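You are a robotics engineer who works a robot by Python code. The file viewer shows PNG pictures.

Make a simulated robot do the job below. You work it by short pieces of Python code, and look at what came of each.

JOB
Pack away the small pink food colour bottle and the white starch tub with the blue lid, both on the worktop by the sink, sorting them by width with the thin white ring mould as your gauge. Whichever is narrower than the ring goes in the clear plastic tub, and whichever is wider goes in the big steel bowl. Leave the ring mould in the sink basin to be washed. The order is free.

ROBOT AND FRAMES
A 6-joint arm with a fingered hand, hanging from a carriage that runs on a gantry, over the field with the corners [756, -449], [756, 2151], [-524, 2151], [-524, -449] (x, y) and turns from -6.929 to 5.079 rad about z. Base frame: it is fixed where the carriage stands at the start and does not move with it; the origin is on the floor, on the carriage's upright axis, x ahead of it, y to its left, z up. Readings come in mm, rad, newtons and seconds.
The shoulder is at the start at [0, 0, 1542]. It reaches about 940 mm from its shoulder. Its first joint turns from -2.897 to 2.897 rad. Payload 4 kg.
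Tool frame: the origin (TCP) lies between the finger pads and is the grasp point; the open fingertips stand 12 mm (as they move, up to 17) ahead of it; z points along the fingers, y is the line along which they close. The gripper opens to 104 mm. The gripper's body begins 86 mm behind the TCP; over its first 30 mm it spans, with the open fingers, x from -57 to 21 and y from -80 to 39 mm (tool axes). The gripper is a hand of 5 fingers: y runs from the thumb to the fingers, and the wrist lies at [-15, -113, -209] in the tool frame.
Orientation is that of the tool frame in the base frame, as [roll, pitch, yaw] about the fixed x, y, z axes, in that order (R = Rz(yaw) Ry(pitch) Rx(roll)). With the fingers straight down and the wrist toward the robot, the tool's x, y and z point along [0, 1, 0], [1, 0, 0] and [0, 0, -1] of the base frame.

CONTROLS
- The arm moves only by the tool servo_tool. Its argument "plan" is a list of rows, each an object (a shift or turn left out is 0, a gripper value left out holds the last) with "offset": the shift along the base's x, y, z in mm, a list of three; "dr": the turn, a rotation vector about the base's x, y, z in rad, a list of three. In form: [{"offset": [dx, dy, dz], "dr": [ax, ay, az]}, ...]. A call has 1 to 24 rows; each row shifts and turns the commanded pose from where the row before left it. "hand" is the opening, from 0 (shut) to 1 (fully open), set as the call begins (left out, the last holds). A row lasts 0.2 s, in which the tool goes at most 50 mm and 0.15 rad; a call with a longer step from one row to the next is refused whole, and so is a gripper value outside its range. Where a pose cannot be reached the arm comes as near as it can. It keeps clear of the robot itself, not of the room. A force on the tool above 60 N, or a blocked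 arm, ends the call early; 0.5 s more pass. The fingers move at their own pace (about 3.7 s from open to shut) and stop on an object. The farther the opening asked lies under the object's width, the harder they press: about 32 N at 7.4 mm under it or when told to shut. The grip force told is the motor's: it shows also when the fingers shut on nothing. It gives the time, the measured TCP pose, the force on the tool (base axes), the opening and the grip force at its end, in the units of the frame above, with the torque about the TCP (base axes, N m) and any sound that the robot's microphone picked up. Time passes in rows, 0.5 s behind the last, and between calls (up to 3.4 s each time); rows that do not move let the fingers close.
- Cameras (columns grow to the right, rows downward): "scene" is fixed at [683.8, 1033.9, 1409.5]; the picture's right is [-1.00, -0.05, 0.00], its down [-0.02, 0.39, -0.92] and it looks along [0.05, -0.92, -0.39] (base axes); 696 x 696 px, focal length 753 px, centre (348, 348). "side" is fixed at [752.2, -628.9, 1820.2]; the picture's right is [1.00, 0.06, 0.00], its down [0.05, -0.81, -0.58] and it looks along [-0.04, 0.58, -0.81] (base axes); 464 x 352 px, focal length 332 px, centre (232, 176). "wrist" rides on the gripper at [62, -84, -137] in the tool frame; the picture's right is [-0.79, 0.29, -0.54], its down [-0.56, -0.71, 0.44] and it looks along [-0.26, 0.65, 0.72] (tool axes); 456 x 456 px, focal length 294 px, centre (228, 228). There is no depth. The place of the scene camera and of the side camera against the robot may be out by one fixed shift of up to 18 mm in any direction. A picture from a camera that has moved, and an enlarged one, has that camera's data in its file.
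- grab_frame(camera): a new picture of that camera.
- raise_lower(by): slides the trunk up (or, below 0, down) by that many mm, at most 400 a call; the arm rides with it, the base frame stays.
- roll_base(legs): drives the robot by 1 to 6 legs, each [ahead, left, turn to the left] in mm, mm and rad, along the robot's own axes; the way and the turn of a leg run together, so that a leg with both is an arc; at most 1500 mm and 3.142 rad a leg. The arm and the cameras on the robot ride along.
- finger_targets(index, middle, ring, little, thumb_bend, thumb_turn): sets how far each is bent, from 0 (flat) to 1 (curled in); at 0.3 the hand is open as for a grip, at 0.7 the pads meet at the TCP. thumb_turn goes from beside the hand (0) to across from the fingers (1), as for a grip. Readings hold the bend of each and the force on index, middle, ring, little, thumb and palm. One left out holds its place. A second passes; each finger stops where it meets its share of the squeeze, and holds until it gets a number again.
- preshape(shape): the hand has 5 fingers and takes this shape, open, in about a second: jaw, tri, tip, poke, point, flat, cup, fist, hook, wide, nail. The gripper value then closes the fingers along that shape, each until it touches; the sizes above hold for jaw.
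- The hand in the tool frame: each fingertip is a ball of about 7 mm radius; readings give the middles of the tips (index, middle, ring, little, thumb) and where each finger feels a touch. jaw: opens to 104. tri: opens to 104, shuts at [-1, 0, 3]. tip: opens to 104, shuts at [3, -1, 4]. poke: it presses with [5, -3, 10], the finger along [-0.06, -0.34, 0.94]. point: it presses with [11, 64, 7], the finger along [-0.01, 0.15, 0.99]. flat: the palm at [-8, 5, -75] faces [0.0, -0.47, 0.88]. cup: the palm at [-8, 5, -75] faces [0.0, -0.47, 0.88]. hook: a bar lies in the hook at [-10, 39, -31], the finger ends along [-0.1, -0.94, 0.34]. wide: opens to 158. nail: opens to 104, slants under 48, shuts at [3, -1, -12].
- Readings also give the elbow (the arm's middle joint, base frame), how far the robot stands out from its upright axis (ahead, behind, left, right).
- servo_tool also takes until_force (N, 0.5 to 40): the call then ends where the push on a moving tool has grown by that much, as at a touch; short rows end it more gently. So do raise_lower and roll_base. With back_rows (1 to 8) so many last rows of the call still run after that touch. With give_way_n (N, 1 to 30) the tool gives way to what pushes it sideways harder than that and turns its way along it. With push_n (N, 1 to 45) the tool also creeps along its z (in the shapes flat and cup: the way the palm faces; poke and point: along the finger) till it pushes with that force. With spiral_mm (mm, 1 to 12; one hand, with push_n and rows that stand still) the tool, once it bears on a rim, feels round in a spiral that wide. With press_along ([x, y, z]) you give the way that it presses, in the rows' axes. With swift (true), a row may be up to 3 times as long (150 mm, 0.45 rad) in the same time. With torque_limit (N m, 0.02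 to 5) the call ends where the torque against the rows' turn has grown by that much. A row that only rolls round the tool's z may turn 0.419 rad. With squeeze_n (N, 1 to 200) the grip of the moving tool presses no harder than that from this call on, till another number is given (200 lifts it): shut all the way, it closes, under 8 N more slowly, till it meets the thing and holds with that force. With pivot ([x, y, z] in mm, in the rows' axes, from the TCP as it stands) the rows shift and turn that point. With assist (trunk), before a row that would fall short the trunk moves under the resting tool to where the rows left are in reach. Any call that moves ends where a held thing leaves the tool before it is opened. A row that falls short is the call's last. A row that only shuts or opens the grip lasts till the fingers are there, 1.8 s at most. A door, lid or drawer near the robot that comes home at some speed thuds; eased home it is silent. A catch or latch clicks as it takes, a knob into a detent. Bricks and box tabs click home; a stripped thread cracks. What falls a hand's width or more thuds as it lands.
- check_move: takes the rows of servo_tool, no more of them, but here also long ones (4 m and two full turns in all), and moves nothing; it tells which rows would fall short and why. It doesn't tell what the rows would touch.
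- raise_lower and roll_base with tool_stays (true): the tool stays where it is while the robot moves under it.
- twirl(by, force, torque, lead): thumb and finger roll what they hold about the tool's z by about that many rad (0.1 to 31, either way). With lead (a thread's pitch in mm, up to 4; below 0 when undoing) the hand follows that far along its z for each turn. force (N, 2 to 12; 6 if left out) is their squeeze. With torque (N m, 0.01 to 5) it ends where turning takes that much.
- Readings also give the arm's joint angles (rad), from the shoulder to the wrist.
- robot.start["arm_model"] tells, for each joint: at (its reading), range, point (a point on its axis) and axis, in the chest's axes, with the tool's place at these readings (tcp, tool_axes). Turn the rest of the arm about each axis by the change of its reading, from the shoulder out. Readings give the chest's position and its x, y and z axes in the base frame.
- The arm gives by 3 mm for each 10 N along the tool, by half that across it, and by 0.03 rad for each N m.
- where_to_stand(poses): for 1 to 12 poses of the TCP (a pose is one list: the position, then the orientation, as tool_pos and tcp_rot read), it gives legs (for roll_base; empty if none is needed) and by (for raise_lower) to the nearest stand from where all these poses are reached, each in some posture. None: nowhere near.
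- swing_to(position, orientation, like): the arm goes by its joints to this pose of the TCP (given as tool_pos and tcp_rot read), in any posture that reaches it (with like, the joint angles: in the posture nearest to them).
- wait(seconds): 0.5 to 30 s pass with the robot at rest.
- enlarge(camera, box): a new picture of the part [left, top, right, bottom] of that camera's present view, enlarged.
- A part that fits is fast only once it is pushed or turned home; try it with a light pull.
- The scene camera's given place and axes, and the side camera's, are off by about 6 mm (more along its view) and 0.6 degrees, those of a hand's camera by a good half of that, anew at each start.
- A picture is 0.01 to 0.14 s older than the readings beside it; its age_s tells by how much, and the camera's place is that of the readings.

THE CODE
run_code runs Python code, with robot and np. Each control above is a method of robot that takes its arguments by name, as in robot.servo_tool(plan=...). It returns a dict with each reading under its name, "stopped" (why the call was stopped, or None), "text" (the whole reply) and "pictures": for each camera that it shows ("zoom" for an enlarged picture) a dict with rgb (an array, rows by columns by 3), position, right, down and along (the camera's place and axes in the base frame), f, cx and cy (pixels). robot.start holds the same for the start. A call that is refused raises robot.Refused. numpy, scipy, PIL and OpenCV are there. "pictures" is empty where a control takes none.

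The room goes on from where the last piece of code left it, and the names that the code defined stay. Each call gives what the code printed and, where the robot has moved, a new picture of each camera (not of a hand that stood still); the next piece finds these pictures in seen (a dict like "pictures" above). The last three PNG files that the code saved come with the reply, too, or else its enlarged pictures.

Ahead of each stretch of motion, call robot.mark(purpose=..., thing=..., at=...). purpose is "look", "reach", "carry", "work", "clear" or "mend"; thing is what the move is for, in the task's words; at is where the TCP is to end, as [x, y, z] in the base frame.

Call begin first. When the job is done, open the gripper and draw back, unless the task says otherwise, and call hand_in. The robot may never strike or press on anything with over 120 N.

Request:
begin()

```text
The code runs in /workdir/runs/start0.
clock: 0.0
tool_pos: [312.4, -365.5, 981.4]
tcp_rot: [3.141, 0.0, 1.572]
wrist_force: [-0.3, -0.2, 0.2]
moment: [0.0, -0.02, 0.02]
gripper_width: 103.6
grasp_force: 0.1
shape: jaw
bend: [0.3, 0.3, 0.3, 0.3, 0.3, 0.98]
finger forces: [0.1, 0.0, 0.0, 0.1, 0.1, 0.0]
fingertips: [[11.1, 57.3, 3.6], [-10.4, 58.6, 4.1], [-31.1, 59.2, 0.1], [-55.2, 55.2, -18.1], [0.5, -59.1, 2.1]]
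joint angles: [1.271, 0.34, 0.0, 1.339, -1.414, -0.949, 0.178]
elbow: [47.6, -156.8, 1198.4]
trunk travel left (down, up): [-572.0, 26.0]
robot x, y, heading: [0.3, 1.8, 0.0]
stands out: [388.0, 94.0, 94.0, 438.0]
chest position: [0.4, 0.3, 1540.8]
chest axes: [[1.0, 0.0, 0.0], [0.0, 1.0, 0.0], [0.0, 0.0, 1.0]]
at 0 s; pictures: scene, wrist, side
```

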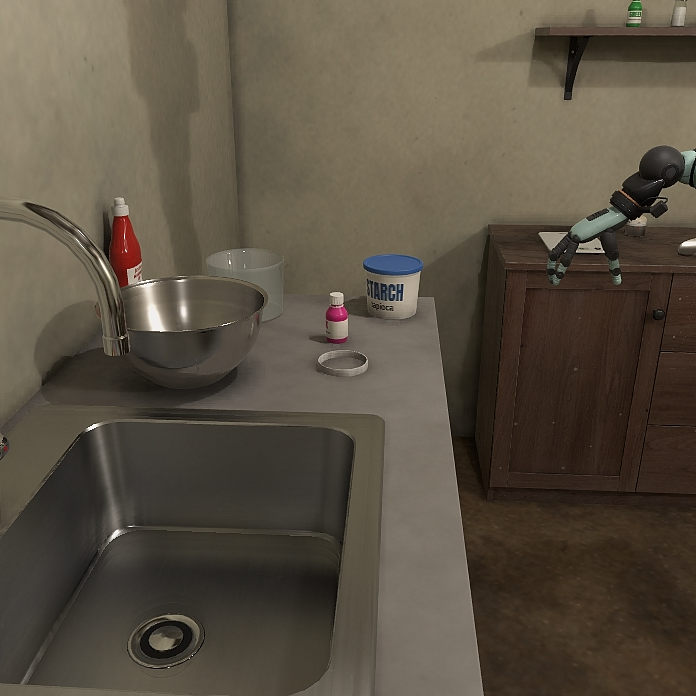

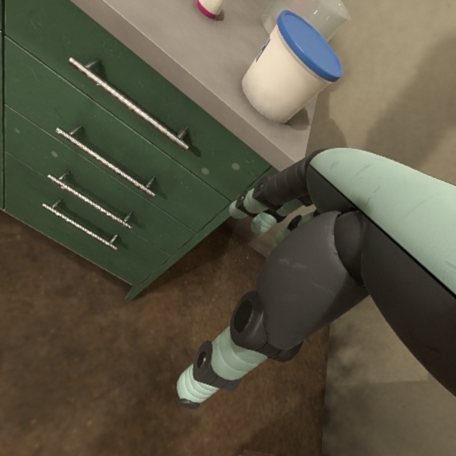

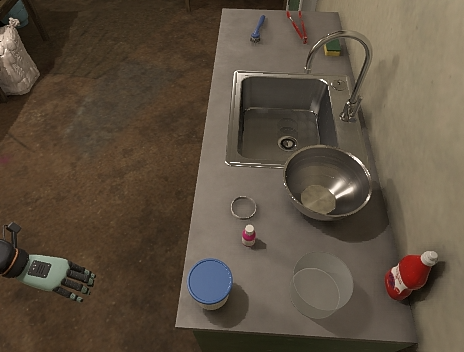

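```python
from PIL import Image
import json
S=robot.start
print(S.keys())
print(S['arm_model'])
for k,p in S['pictures'].items():
    print(k,{a:(b if a!='rgb' else b.shape) for a,b in p.items()})
Z={}
def zoom(cam,box,name):
    r=robot.enlarge(camera=cam,box=box)
    p=r['pictures']['zoom']; Z[name]=p
    Image.fromarray(np.asarray(p['rgb']).astype(np.uint8)).save(name+'.png')
    print(name,{a:(b if a!='rgb' else b.shape) for a,b in p.items()})
    return p
zoom('scene',[300,240,440,380],'z1')
zoom('side',[170,185,300,315],'z2')
zoom('scene',[90,210,300,420],'z3')
```

```text
dict_keys(['stopped', 'text', 'clock', 'tool_pos', 'tcp_rot', 'wrist_force', 'moment', 'gripper_width', 'grasp_force', 'shape', 'bend', 'finger forces', 'fingertips', 'joint angles', 'elbow', 'trunk travel left (down, up)', 'robot x, y, heading', 'stands out', 'chest position', 'chest axes', 'pictures', 'arm_model'])
{'at': [1.27043, 0.34016, 0.0, 1.33849, -1.41337, -0.94963, 0.17715], 'range': [[-2.86234, 2.86234], [-1.15192, 2.16421], [0.0, 0.0], [0.03491, 2.56563], [-1.46608, 1.46608], [-2.00713, 2.00713], [-3.00197, 3.00197]], 'point': [[0.0, 0.0, 102.8], [0.0, 0.0, 0.0], [11.1, -35.9, -106.3], [47.6, -153.6, -341.8], [121.1, -391.0, -352.7], [198.5, -379.8, -351.4], [240.6, -379.8, -407.3]], 'axis': [[0.0, 0.0, -1.0], [-0.9552, -0.2959, 0.0], [0.0, 0.0, 0.0], [-0.9552, -0.2959, 0.0], [0.0318, -0.1027, -0.9942], [0.1409, -0.9843, 0.1062], [0.6018, 0.0, -0.7987]], 'slides': [False, False, False, False, False, False, False], 'tcp': [311.9, -364.8, -560.6], 'tool_axes': [[-0.0001, 1.0, -0.0001], [1.0, 0.0001, -0.0001], [-0.0001, -0.0001, -1.0]]}
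scene {'position': array([ 683.8, 1033.9, 1409.5]), 'right': array([-0.9986, -0.0536,  0.    ]), 'down': array([-0.021 ,  0.3903, -0.9205]), 'along': array([ 0.0494, -0.9191, -0.3908]), 'f': 753.4, 'cx': 348.0, 'cy': 348.0, 'age_s': 0.058, 'rgb': (696, 696, 3)}
wrist {'position': array([ 228.5, -302.3, 1119.6]), 'right': array([ 0.2907, -0.787 ,  0.5442]), 'down': array([-0.7049, -0.5608, -0.4343]), 'along': array([ 0.647 , -0.2574, -0.7177]), 'f': 293.7, 'cx': 228.0, 'cy': 228.0, 'age_s': 0.037, 'rgb': (456, 456, 3)}
side {'position': array([ 752.2, -628.9, 1820.2]), 'right': array([0.9981, 0.0612, 0.    ]), 'down': array([ 0.0498, -0.8116, -0.5821]), 'along': array([-0.0356,  0.581 , -0.8131]), 'f': 331.6, 'cx': 232.0, 'cy': 176.0, 'age_s': 0.084, 'rgb': (352, 464, 3)}
z1 {'position': array([ 683.8, 1033.9, 1409.5]), 'right': array([-0.9986, -0.0536,  0.    ]), 'down': array([-0.021 ,  0.3903, -0.9205]), 'along': array([ 0.0494, -0.9191, -0.3908]), 'f': 3745.4, 'cx': 238.6, 'cy': 536.9, 'age_s': 0.058, 'rgb': (696, 696, 3)}
z2 {'position': array([ 752.2, -628.9, 1820.2]), 'right': array([0.9981, 0.0612, 0.    ]), 'down': array([ 0.0498, -0.8116, -0.5821]), 'along': array([-0.0356,  0.581 , -0.8131]), 'f': 897.8, 'cx': 223.9, 'cy': -24.4, 'age_s': 0.084, 'rgb': (352, 464, 3)}
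z3 {'position': array([ 683.8, 1033.9, 1409.5]), 'right': array([-0.9986, -0.0536,  0.    ]), 'down': array([-0.021 ,  0.3903, -0.9205]), 'along': array([ 0.0494, -0.9191, -0.3908]), 'f': 2496.9, 'cx': 855.1, 'cy': 457.4, 'age_s': 0.058, 'rgb': (696, 696, 3)}
at 0 s; pictures: z1.png, z2.png, z3.png
```

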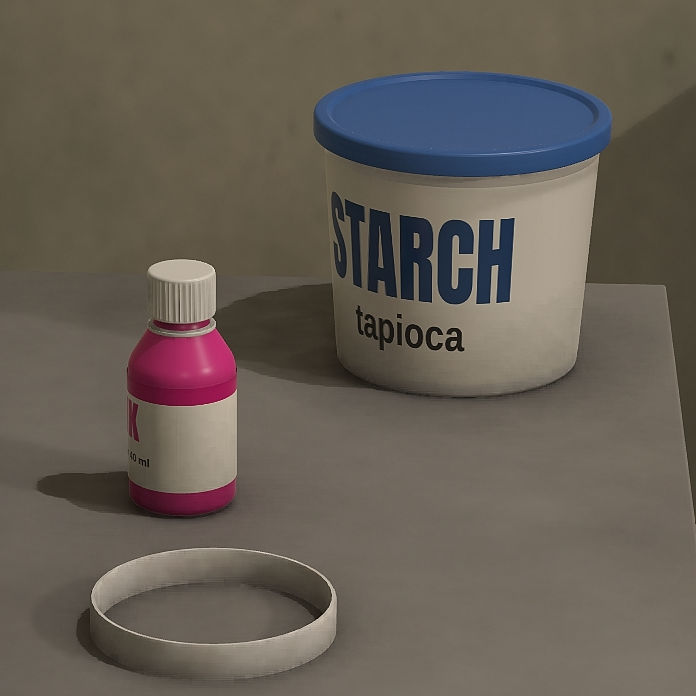

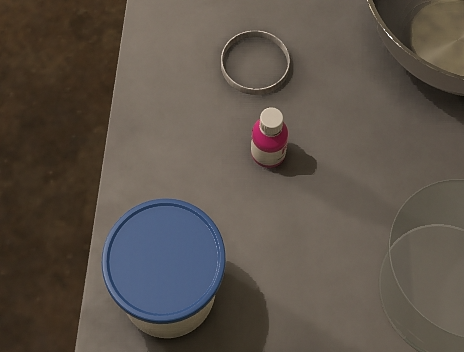

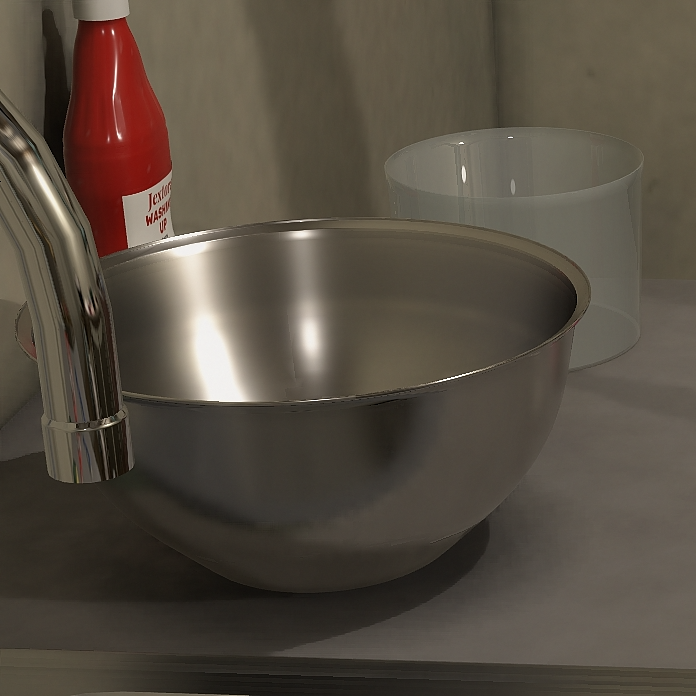

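```python
zoom('side',[215,190,285,255],'z4')
zoom('side',[175,250,255,315],'z5')
zoom('side',[275,135,385,235],'z6')
```

```text
z4 {'position': array([ 752.2, -628.9, 1820.2]), 'right': array([0.9981, 0.0612, 0.    ]), 'down': array([ 0.0498, -0.8116, -0.5821]), 'along': array([-0.0356,  0.581 , -0.8131]), 'f': 1795.5, 'cx': 134.5, 'cy': -75.8, 'age_s': 0.084, 'rgb': (352, 464, 3)}
z5 {'position': array([ 752.2, -628.9, 1820.2]), 'right': array([0.9981, 0.0612, 0.    ]), 'down': array([ 0.0498, -0.8116, -0.5821]), 'along': array([-0.0356,  0.581 , -0.8131]), 'f': 1795.5, 'cx': 324.1, 'cy': -400.7, 'age_s': 0.084, 'rgb': (352, 464, 3)}
z6 {'position': array([ 752.2, -628.9, 1820.2]), 'right': array([0.9981, 0.0612, 0.    ]), 'down': array([ 0.0498, -0.8116, -0.5821]), 'along': array([-0.0356,  0.581 , -0.8131]), 'f': 1167.1, 'cx': -113.0, 'cy': 144.3, 'age_s': 0.084, 'rgb': (352, 464, 3)}
at 0 s; pictures: z4.png, z5.png, z6.png
```

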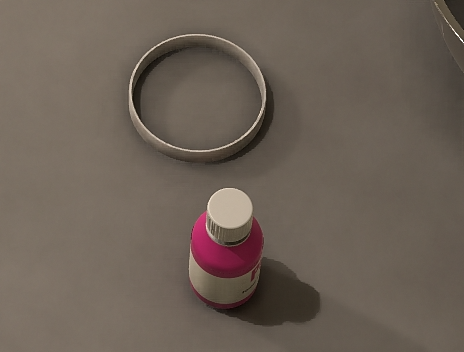

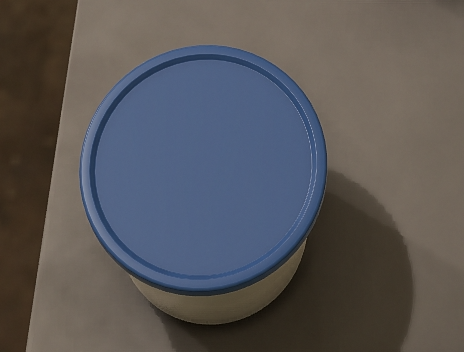

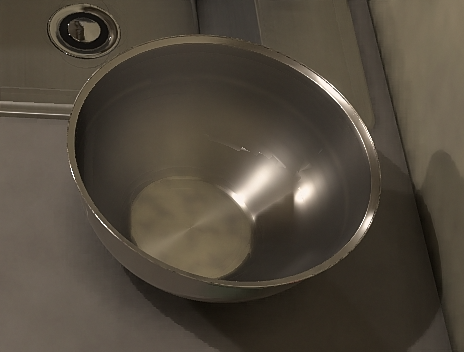

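```python
zoom('side',[275,240,375,330],'z7')
zoom('side',[210,20,390,180],'z8')
zoom('wrist',[185,0,365,180],'z9')
```

```text
z7 {'position': array([ 752.2, -628.9, 1820.2]), 'right': array([0.9981, 0.0612, 0.    ]), 'down': array([ 0.0498, -0.8116, -0.5821]), 'along': array([-0.0356,  0.581 , -0.8131]), 'f': 1296.8, 'cx': -131.7, 'cy': -250.3, 'age_s': 0.084, 'rgb': (352, 464, 3)}
z8 {'position': array([ 752.2, -628.9, 1820.2]), 'right': array([0.9981, 0.0612, 0.    ]), 'down': array([ 0.0498, -0.8116, -0.5821]), 'along': array([-0.0356,  0.581 , -0.8131]), 'f': 729.4, 'cx': 82.4, 'cy': 343.2, 'age_s': 0.084, 'rgb': (352, 464, 3)}
z9 {'position': array([ 228.5, -302.3, 1119.6]), 'right': array([ 0.2907, -0.787 ,  0.5442]), 'down': array([-0.7049, -0.5608, -0.4343]), 'along': array([ 0.647 , -0.2574, -0.7177]), 'f': 744.0, 'cx': 108.9, 'cy': 577.6, 'age_s': 0.037, 'rgb': (456, 456, 3)}
at 0 s; pictures: z7.png, z8.png, z9.png
```

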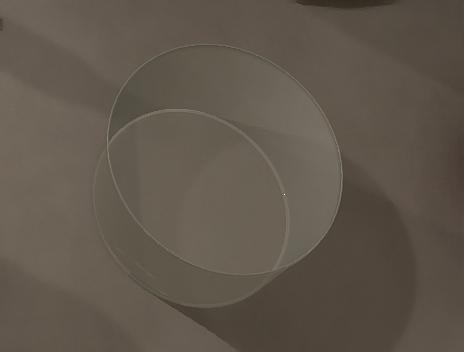

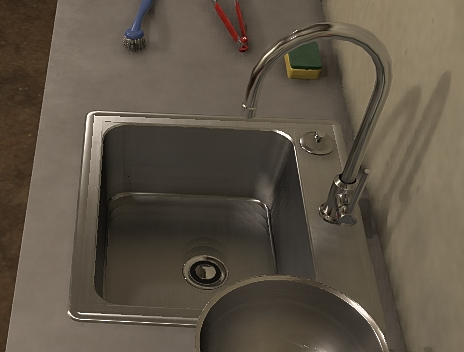

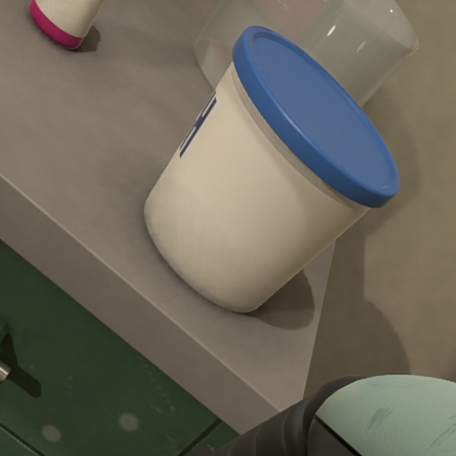

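```python
from scipy.optimize import least_squares
from scipy.spatial.transform import Rotation as Rot
np.set_printoptions(precision=3,suppress=True,linewidth=160)
P0=S['pictures']
def ray(p,u,v):
    d=p['along']+p['right']*(u-p['cx'])/p['f']+p['down']*(v-p['cy'])/p['f']
    return np.array(p['position'],float),d/np.linalg.norm(d)
def proj(p,X):
    d=np.asarray(X,float)-p['position']
    z=d@p['along']
    return np.stack([p['cx']+p['f']*(d@p['right'])/z,p['cy']+p['f']*(d@p['down'])/z],-1)
def onz(p,u,v,z):
    o,d=ray(p,u,v); return o+d*(z-o[2])/d[2]
def tri(obs):
    A=np.zeros((3,3));b=np.zeros(3)
    for p,u,v in obs:
        o,d=ray(p,u,v);M=np.eye(3)-np.outer(d,d);A+=M;b+=M@o
    X=np.linalg.solve(A,b)
    res=[]
    for p,u,v in obs:
        o,d=ray(p,u,v);res.append(np.linalg.norm(np.cross(X-o,d)))
    return X,np.array(res)
print('cap top',tri([(Z['z1'],181.5,269.5),(Z['z4'],230,207.5)]))
print('lid',tri([(Z['z1'],463,112),(Z['z5'],203,166)]))
print('lid3',tri([(Z['z1'],463,112),(Z['z5'],203,166),(Z['z9'],323,111)]))
print('ring top',tri([(Z['z1'],213.5,595),(Z['z4'],197.5,92.5)]))
print('corner',tri([(Z['z1'],665,285),(P0['side'],175.5,326)]))
print('corner3',tri([(Z['z1'],665,285),(P0['side'],175.5,326),(Z['z9'],303,400)]))
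def circ(c,r,n=720):
    t=np.linspace(0,2*np.pi,n,endpoint=False)
    return np.stack([c[0]+r*np.cos(t),c[1]+r*np.sin(t),np.full(n,c[2])],1)
def cres(p,pts,c,r):
    q=proj(p,circ(c,r,1440))
    out=[]
    for a in np.array(pts,float):
        i=np.argmin(((q-a)**2).sum(1)); t=q[(i+1)%len(q)]-q[i-1]; t/=np.linalg.norm(t)
        out.append(t[0]*(a-q[i])[1]-t[1]*(a-q[i])[0])
    return np.array(out)
def fitc(obs,x0):
    f=lambda x:np.concatenate([cres(p,pts,x[:3],x[3])*np.linalg.norm(x[:3]-p['position'])/p['f'] for p,pts in obs])
    r=least_squares(f,x0,diff_step=1e-4)
    return r.x,np.sqrt(np.mean(r.fun**2))
ringobs=[(Z['z1'],[(90,597),(337,596),(215,547),(215,645)]),(Z['z4'],[(128,92),(267,93),(197,34),(198,152)])]
print('ring',fitc(ringobs,[760,-100,870,40]))
bowlobs=[(Z['z3'],[(591,292),(15,333),(340,217),(260,406),(130,400),(450,381),(540,349),(500,233),(170,238),(105,257)]),(Z['z6'],[(67,140),(381,185),(195,35),(250,286),(110,62),(330,82),(340,258),(120,240)])]
print('bowl',fitc(bowlobs,[960,-50,980,120]))
tubobs=[(Z['z3'],[(384,167),(644,158),(515,127),(515,197)]),(Z['z7'],[(107,140),(343,178),(205,44),(248,274),(140,68),(310,97),(140,220),(320,243)])]
print('tub',fitc(tubobs,[960,-330,980,70]))
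tubb=[(Z['z3'],[(640,332),(572,370),(620,354)]),(Z['z7'],[(93,198),(290,220),(178,109),(207,308),(135,275),(262,153)])]
print('tub bottom',fitc(tubb,[960,-330,880,70]))
```

```text
cap top (array([ 773.09 , -207.148,  983.188]), array([2.555, 2.555]))
lid (array([ 676.083, -363.419,  995.173]), array([3.931, 3.931]))
lid3 (array([ 677.431, -358.32 , 1001.794]), array([6.933, 7.535, 8.778]))
ring top (array([754.67 , -95.952, 908.056]), array([1.832, 1.832]))
corner (array([ 590.033, -453.762,  894.489]), array([4.606, 4.606]))
corner3 (array([ 595.692, -446.582,  908.881]), array([14.17 ,  9.967, 15.521]))
ring (array([754.576, -95.518, 908.399,  40.462]), np.float64(1.3592469173882085))
bowl (array([ 997.375,  -47.779, 1021.806,  129.316]), np.float64(1.0364672203139835))
tub (array([ 958.711, -346.366, 1005.216,   73.213]), np.float64(2.3059669372632694))
tub bottom (array([ 963.463, -337.663,  874.287,   70.492]), np.float64(9.223942982950351))
at 0 s; pictures: none, as the robot has not moved
```

```python
import cv2
def Rof(r): return Rot.from_euler('xyz',r['tcp_rot']).as_matrix()
def tips(r): return np.array(r['tool_pos'])+np.array(r['fingertips'])@Rof(r).T
def draw(p,name,pts=None,curves=None,rad=None,scale=1):
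    im=np.ascontiguousarray(np.asarray(p['rgb']).astype(np.uint8)).copy()
    if scale!=1: im=cv2.resize(im,None,fx=scale,fy=scale,interpolation=cv2.INTER_CUBIC)
    if pts is not None:
        for X in pts:
            q=proj(p,X)*scale; 
            rr=3 if rad is None else rad*p['f']/((X-p['position'])@p['along'])*scale
            cv2.circle(im,(int(round(q[0])),int(round(q[1]))),int(round(rr)),(255,0,0),1,cv2.LINE_AA)
    if curves is not None:
        for C in curves:
            q=proj(p,C)*scale
            cv2.polylines(im,[np.round((q-0.5)*16).astype(np.int32)],True,(255,255,0),1,cv2.LINE_AA,4)
    Image.fromarray(im).save(name+'.png')
zoom('scene',[530,180,650,300],'h1')
zoom('side',[30,245,110,310],'h2')
T=tips(S);print(T)
draw(Z['h1'],'h1',T,rad=7);draw(Z['h2'],'h2',T,rad=7,scale=2);draw(P0['wrist'],'h3',T,rad=7,scale=2)
```

```text
h1 {'position': array([ 683.8, 1033.9, 1409.5]), 'right': array([-0.999, -0.054,  0.   ]), 'down': array([-0.021,  0.39 , -0.92 ]), 'along': array([ 0.049, -0.919, -0.391]), 'f': 4369.6, 'cx': -1055.6, 'cy': 974.4, 'age_s': 0.058, 'rgb': (696, 696, 3)}
h2 {'position': array([ 752.2, -628.9, 1820.2]), 'right': array([0.998, 0.061, 0.   ]), 'down': array([ 0.05 , -0.812, -0.582]), 'along': array([-0.036,  0.581, -0.813]), 'f': 1795.5, 'cx': 1109.3, 'cy': -373.7, 'age_s': 0.084, 'rgb': (352, 464, 3)}
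[[ 369.689 -354.331  977.834]
 [ 371.015 -375.829  977.335]
 [ 371.637 -396.529  981.335]
 [ 367.656 -420.634  999.533]
 [ 253.301 -365.071  979.265]]
at 0 s; pictures: h1.png, h2.png, h3.png
```

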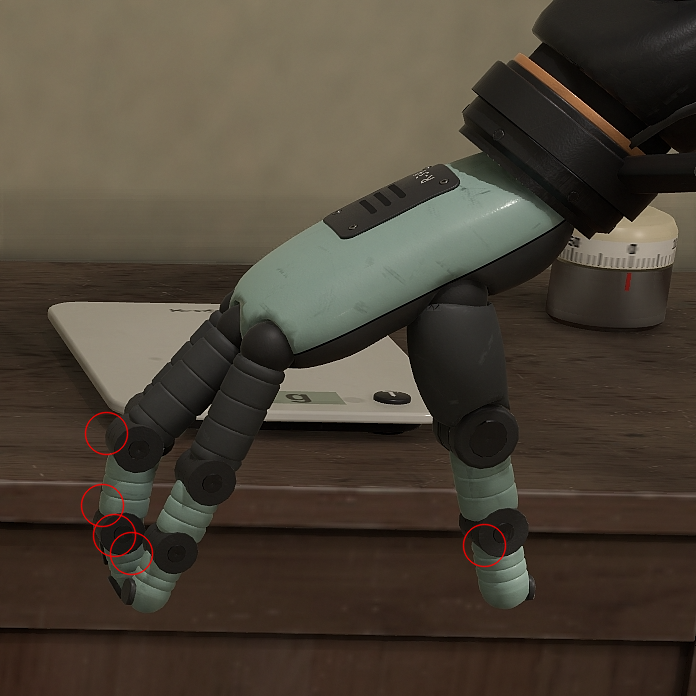

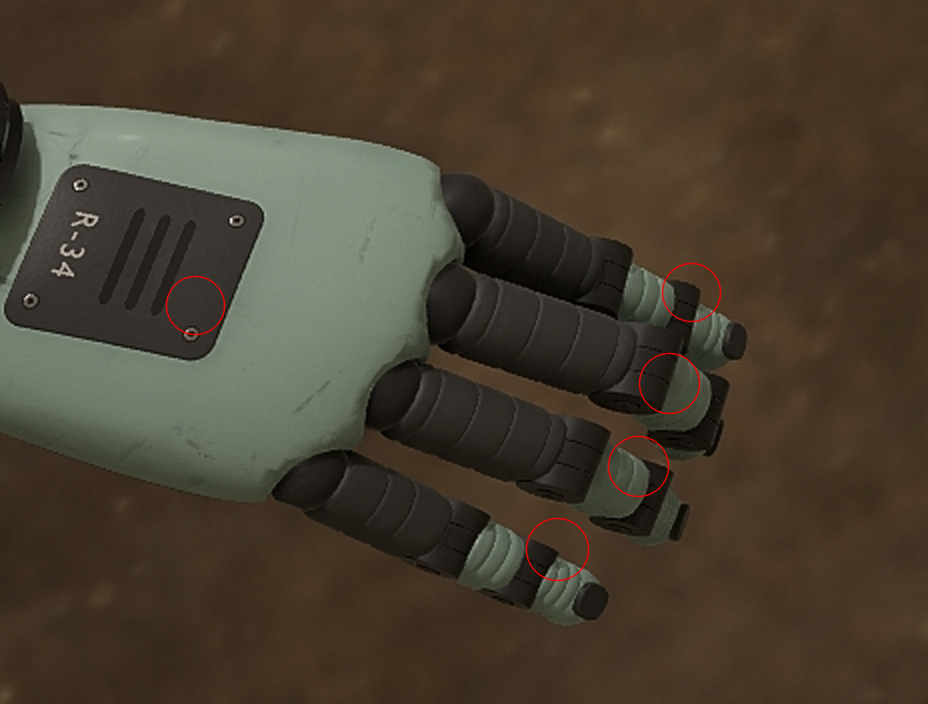

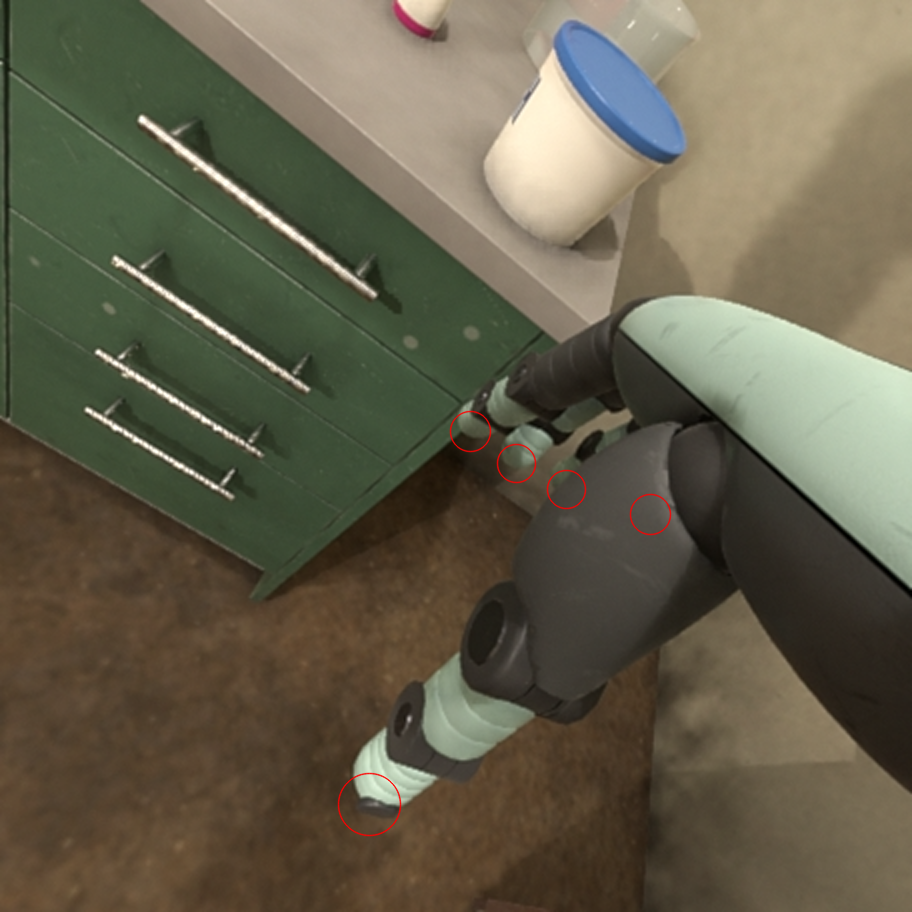

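```python
def zoom(cam,box,name,scale=1):
    r=robot.enlarge(camera=cam,box=box)
    p=r['pictures']['zoom']; Z[name]=p
    draw(p,name,scale=scale)
    return p
zoom('scene',[0,380,400,696],'s1')
zoom('scene',[0,170,200,370],'s2')
zoom('side',[220,60,340,175],'s3',2)
```

```text
at 0 s; pictures: s1.png, s2.png, s3.png
```

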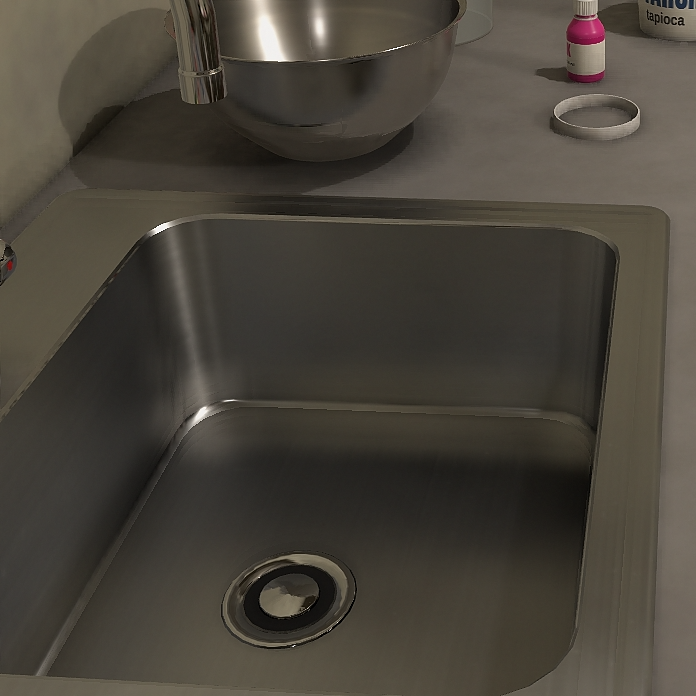

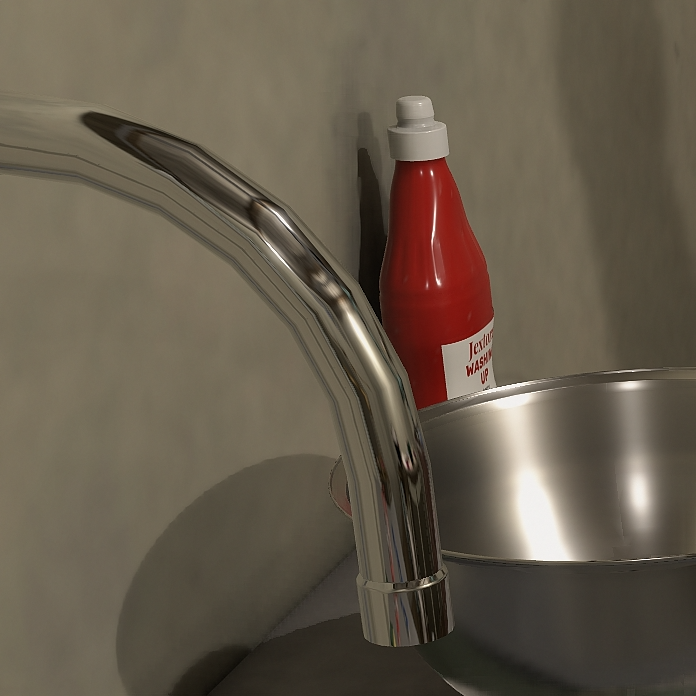

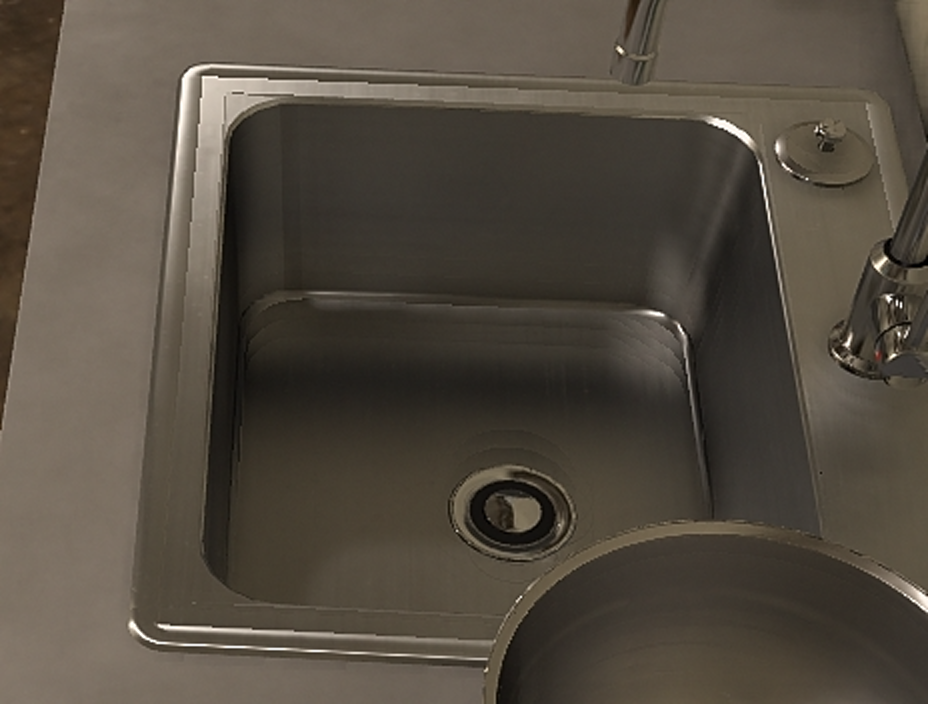

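```python
zoom('scene',[353,246,433,326],'t1')
zoom('scene',[300,288,390,378],'t2')
zoom('scene',[196,238,296,338],'t3')
```

```text
at 0 s; pictures: t1.png, t2.png, t3.png
```

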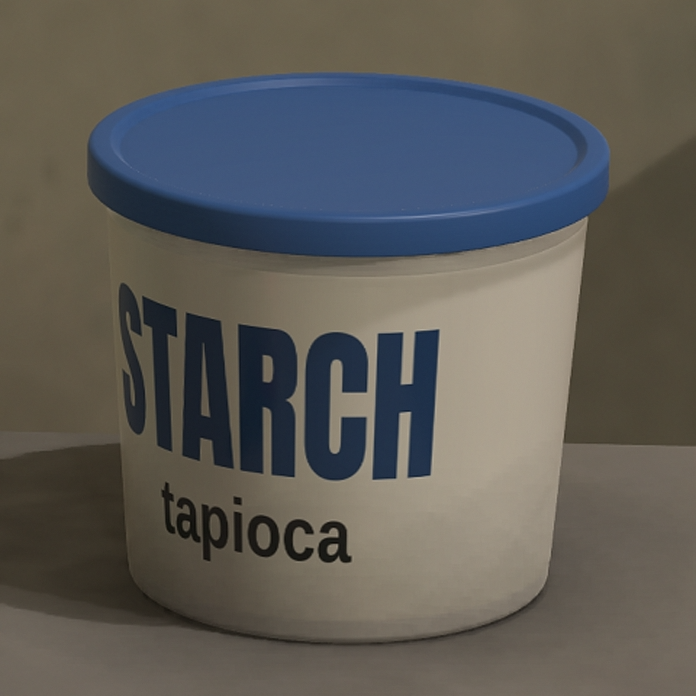

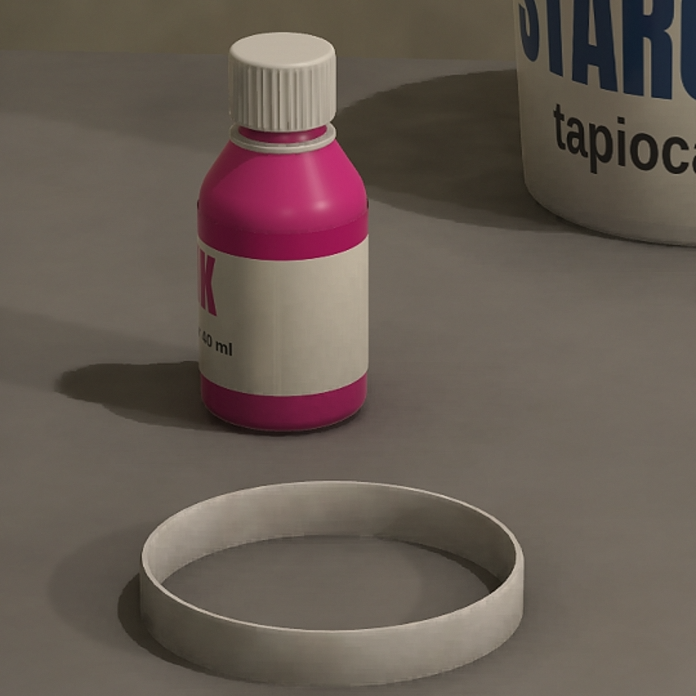

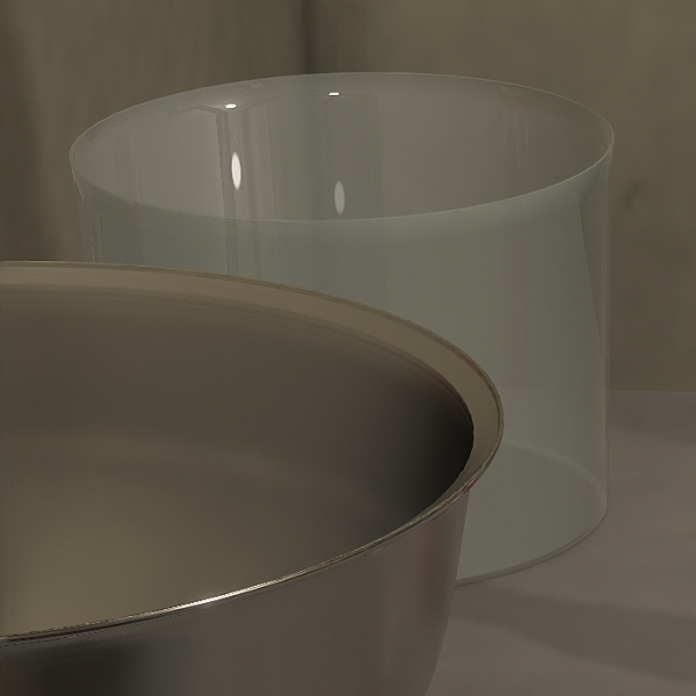

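```python
def corr(p,dp,dr,sh=np.zeros(3)):
    q=dict(p); A=np.stack([p['right'],p['down'],p['along']],1)
    U,_,Vt=np.linalg.svd(A);A=U@Vt
    q['position']=p['position']+A@dp+sh
    B=A@Rot.from_rotvec(dr).as_matrix()
    q['right'],q['down'],q['along']=B.T
    return q
init=dict(sh=[0,0,0],scene=[0]*6,side=[0]*6,wrist=[0]*6,tz=[900],
 ring=[755,-95,40.5,13],bot=[773,-207,19,88,12],st=[676,-363,57,100,90,46],bowl=[997,-48,129,127,55],tub=[959,-346,73,110,70],
 corner=[590,-453,0],drain=[950,350,720,42],spout=[900,350,1130])
keys=list(init); idx={};n=0
for k in keys: idx[k]=slice(n,n+len(init[k])); n+=len(init[k])
x0=np.concatenate([np.array(init[k],float) for k in keys])
def cam(x,kind,p):
    c=x[idx[kind]]
    return corr(p,c[:3],c[3:]/1000,x[idx['sh']] if kind!='wrist' else np.zeros(3))
def circle(x,name):
    g=lambda k:x[idx[k]]; tz=g('tz')[0]
    r,b,s,w,t,d=g('ring'),g('bot'),g('st'),g('bowl'),g('tub'),g('drain')
    return {'ringtop':([r[0],r[1],tz+r[3]],r[2]),'ringbot':([r[0],r[1],tz],r[2]),
     'botbase':([b[0],b[1],tz+2],b[2]-0.7),'cap':([b[0],b[1],tz+b[3]],b[4]),
     'lidtop':([s[0],s[1],tz+s[3]-1],s[2]-0.7),'lidbot':([s[0],s[1],tz+s[4]],s[2]),'stbase':([s[0],s[1],tz+1.5],s[5]),
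     'bowlrim':([w[0],w[1],tz+w[3]],w[2]),'bowlfloor':([w[0],w[1],tz+2],w[4]),
     'tubrim':([t[0],t[1],tz+t[3]],t[2]),'tubbase':([t[0],t[1],tz+1],t[4]),'drain':(d[:3],d[3])}[name]
CO=[('scene',Z['t2'],'ringtop',[(139,556),(524,555),(333,481),(333,632)]),
 ('scene',Z['t2'],'ringbot',[(333,686),(200,666),(480,657)]),
 ('side',Z['z4'],'ringtop',[(128,92),(267,93),(197,34),(198,152)]),
 ('scene',Z['t2'],'botbase',[(284,432),(230,424),(340,423),(202,401),(367,401)]),
 ('scene',Z['t2'],'cap',[(229,51),(335,51),(282,32)]),
 ('side',Z['z4'],'cap',[(207,208),(253,208),(230,187.5)]),
 ('side',Z['z4'],'botbase',[(225,309),(200,298)]),
 ('wrist',Z['z9'],'botbase',[(34,20),(50,38),(72,49)]),
 ('scene',Z['t1'],'lidtop',[(88,148),(609,148),(350,72),(200,86),(500,85)]),
 ('scene',Z['t1'],'lidbot',[(350,257),(200,242),(500,242),(87,178),(610,178)]),
 ('scene',Z['t1'],'stbase',[(340,642),(200,623),(480,624),(131,575),(548,575)]),
 ('side',Z['z5'],'lidtop',[(80,172),(327,166),(203,45),(120,82),(290,80)]),
 ('side',Z['z5'],'lidbot',[(200,296),(130,274),(280,264)]),
 ('side',Z['z5'],'stbase',[(210,324),(160,307),(270,302)]),
 ('wrist',Z['z9'],'lidtop',[(300,48),(350,96),(385,148),(399,185),(262,27)]),
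 ('wrist',Z['z9'],'lidbot',[(233,58),(258,113),(300,162),(345,197),(372,207)]),
 ('wrist',Z['z9'],'stbase',[(147,228),(170,265),(205,296),(240,312)]),
 ('scene',Z['z3'],'bowlrim',bowlobs[0][1]),('side',Z['z6'],'bowlrim',bowlobs[1][1]),
 ('side',Z['z6'],'bowlfloor',[(130,222),(180,177),(252,235),(228,195),(145,189)]),
 ('scene',Z['t3'],'tubrim',[(69,157),(614,140),(360,72),(320,221),(160,208),(520,194),(200,89),(520,85)]),('side',Z['z7'],'tubrim',tubobs[1][1]),
 ('scene',Z['t3'],'tubbase',[(607,505),(460,586),(550,559)]),('side',Z['z7'],'tubbase',tubb[1][1]),
 ('scene',Z['s1'],'drain',[(221,610),(357,590),(295,552),(280,648)]),('side',Z['s3'],'drain',[(447/2,508/2),(577/2,517/2),(510/2,464/2),(515/2,562/2)])]
PO=[('scene',Z['h1'],T[4],(504,586),1.5),('scene',Z['h1'],T[0],(147,591),1.5),
 ('side',Z['h2'],T[0],(356,170),1.5),('side',Z['h2'],T[3],(286,298.5),1.5),('side',Z['h2'],T[2],(327.5,258),1.5),('side',Z['h2'],T[1],(345,215),1.5),
 ('wrist',P0['wrist'],T[4],(192,390),1.5),('wrist',P0['wrist'],T[0],(237,210),1.5),('wrist',P0['wrist'],T[1],(260,226),1.5),
 ('scene',Z['z1'],'corner',(665.5,285),1),('side',P0['side'],'corner',(175.5,326.5),2),
 ('scene',Z['s2'],'spout',(409,632),2),('side',Z['s3'],'spout',(316,35),2)]
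# points on the worktop's front edge / end edge
LO=[('scene',P0['scene'],'front',[(482,694),(458,495)]),('scene',Z['z1'],'front',[(695,525)]),('side',Z['z5'],'front',[(78,2),(27,350)]),('side',Z['z8'],'front',[(58,2),(7,350)]),
    ('wrist',Z['z9'],'front',[(1,175),(150,290),(285,394)]),('wrist',Z['z9'],'end',[(333,245),(306,385)]),('scene',Z['z1'],'end',[(5,272),(300,277),(600,284)]),('scene',Z['t3'],'end',[(650,391)])]
def resid(x):
    out=[]; tz=x[idx['tz']][0]; c=x[idx['corner']]
    for kind,p,name,pts in CO:
        q=cam(x,kind,p); cc,r=circle(x,name); cc=np.array(cc)
        # distance in the circle's plane, scaled into the view
        for u,v in pts:
            X=onz(q,u,v,cc[2]); d=X-cc; nrm=d/np.linalg.norm(d); e=np.linalg.norm(d)-r
            o,dr=ray(q,u,v); t=np.cross([0,0,1],nrm); m=np.cross(dr,t); m/=np.linalg.norm(m)
            out.append(e*abs(m@nrm)/0.6)
    for kind,p,X,uv,s in PO:
        q=cam(x,kind,p)
        if isinstance(X,str): X=np.array([c[0],c[1],tz]) if X=='corner' else x[idx[X]]
        out+=list((proj(q,X)-uv)*np.linalg.norm(X-q['position'])/q['f']/s)
    for kind,p,name,pts in LO:
        q=cam(x,kind,p); a=c[2]/1000
        t=np.array([-np.sin(a),np.cos(a),0]) if name=='front' else np.array([np.cos(a),np.sin(a),0])
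        for u,v in pts:
            o,d=ray(q,u,v); m=np.cross(d,t); m/=np.linalg.norm(m)
            out.append((np.array([c[0],c[1],tz])-o)@m/1.2)
    out+=list(x[idx['sh']]/9)
    for k in('scene','side'): out+=list(x[idx[k]]/np.array([4,4,7,7,7,7]))
    out+=list(x[idx['wrist']]/np.array([2.5,2.5,4,4,4,4]))
    return np.array(out)
def solve(x0):
    r=least_squares(resid,x0,loss='soft_l1',f_scale=1.5)
    cov=np.linalg.inv(r.jac.T@r.jac); sd=np.sqrt(np.diag(cov))
    for k in keys: print(k,r.x[idx[k]].round(1),sd[idx[k]].round(1))
    print('rms',np.sqrt(np.mean(r.fun**2)),'big',[(i,round(v,1)) for i,v in enumerate(r.fun) if abs(v)>2.5],len(r.fun))
    return r.x
X=solve(x0)
```

```text
sh [-7.1  0.3  6.7] [3.9 4.5 3.9]
scene [ 2.1 -0.4  8.7  4.1 -8.9 -3.3] [3.9 3.5 7.  1.4 2.7 1.7]
side [ 0.8 -3.2 -0.   5.   4.1  0.7] [3.5 4.  5.4 2.1 2.1 2.8]
wrist [-2.1  3.3 -5.8 -3.2  1.7  5.8] [1.  1.2 1.9 3.2 3.  2.9]
tz [910.7] [1.]
ring [754.  -90.2  40.1  12.6] [2.4 1.9 0.3 0.6]
bot [ 772.6 -201.    19.4   86.    11.8] [2.4 1.6 0.3 0.8 0.3]
st [ 676.9 -355.8   57.   100.2   91.3   46.7] [1.8 1.1 0.4 0.6 0.6 0.4]
bowl [994.6 -41.9 129.1 124.2  55.7] [3.5 2.5 0.7 0.8 0.5]
tub [ 956.5 -339.9   73.   106.7   67.8] [3.2 1.8 0.4 0.7 0.5]
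corner [ 592.4 -448.2   -1.7] [1.5 1.3 2.9]
drain [935.4 345.9 743.9  45.7] [3.7 4.  1.9 0.4]
spout [ 950.2  346.  1117.4] [4.1 4.7 2.1]
rms 1.0111468339991692 big [(81, np.float64(-3.2)), (113, np.float64(-4.7)), (157, np.float64(-3.1)), (158, np.float64(-6.7))] 186
at 0 s; pictures: none, as the robot has not moved
```

```python
zoom('side',[160,290,240,350],'c1',2)
tz=X[idx['tz']][0]
q=cam(X,'side',Z['s3'])
for nm,uv in dict(front_far=(228,150),front_near=(203,540),back_far=(762,170),back_near=(818,520),far1=(300,100),far2=(680,118),near1=(260,600),near2=(480,612)).items():
    print(nm,onz(q,uv[0]/2,uv[1]/2,tz+2))
for nm,uv in dict(ffar=(450,310),ffront=(245,400),fback=(695,420)).items():
    print(nm,onz(q,uv[0]/2,uv[1]/2,746))
q=cam(X,'scene',Z['s1'])
for nm,uv in dict(front1=(617,270),front2=(577,630),near1=(230,215),near2=(570,229),back1=(130,255),back2=(5,410),far=(100,680)).items():
    print(nm,onz(q,*uv,tz+2))
for nm,uv in dict(fnear=(400,412),fback=(120,545)).items():
    print(nm,onz(q,*uv,746))
names=['ringtop','ringbot','botbase','cap','lidtop','lidbot','stbase','bowlrim','bowlfloor','tubrim','tubbase','drain']
CC=[circ(*circle(X,n)) for n in names]
draw(cam(X,'wrist',Z['z9']),'o1',curves=CC[:7]+CC[9:11],scale=2)
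draw(cam(X,'side',Z['z7']),'o2',curves=CC,scale=2)
```

```text
front_far [721.801 518.8   912.662]
front_near [721.853 161.409 912.662]
back_far [1090.925  520.361  912.662]
back_near [1088.404  199.492  912.662]
far1 [770.695 576.849 912.662]
far2 [1039.312  573.459  912.662]
near1 [757.085 117.749 912.662]
near2 [884.237 116.555 912.662]
ffar [895.637 548.143 746.   ]
ffront [741.909 442.575 746.   ]
fback [1072.907  442.421  746.   ]
front1 [720.172 179.552 912.662]
front2 [720.829 529.686 912.662]
near1 [1035.756  112.904  912.662]
near2 [760.613 118.996 912.662]
back1 [1090.677  180.497  912.662]
back2 [1092.168  373.47   912.662]
far [945.051 574.92  912.662]
fnear [902.359 138.339 746.   ]
fback [1071.28   305.494  746.   ]
at 0 s; pictures: c1.png, o1.png, o2.png
```

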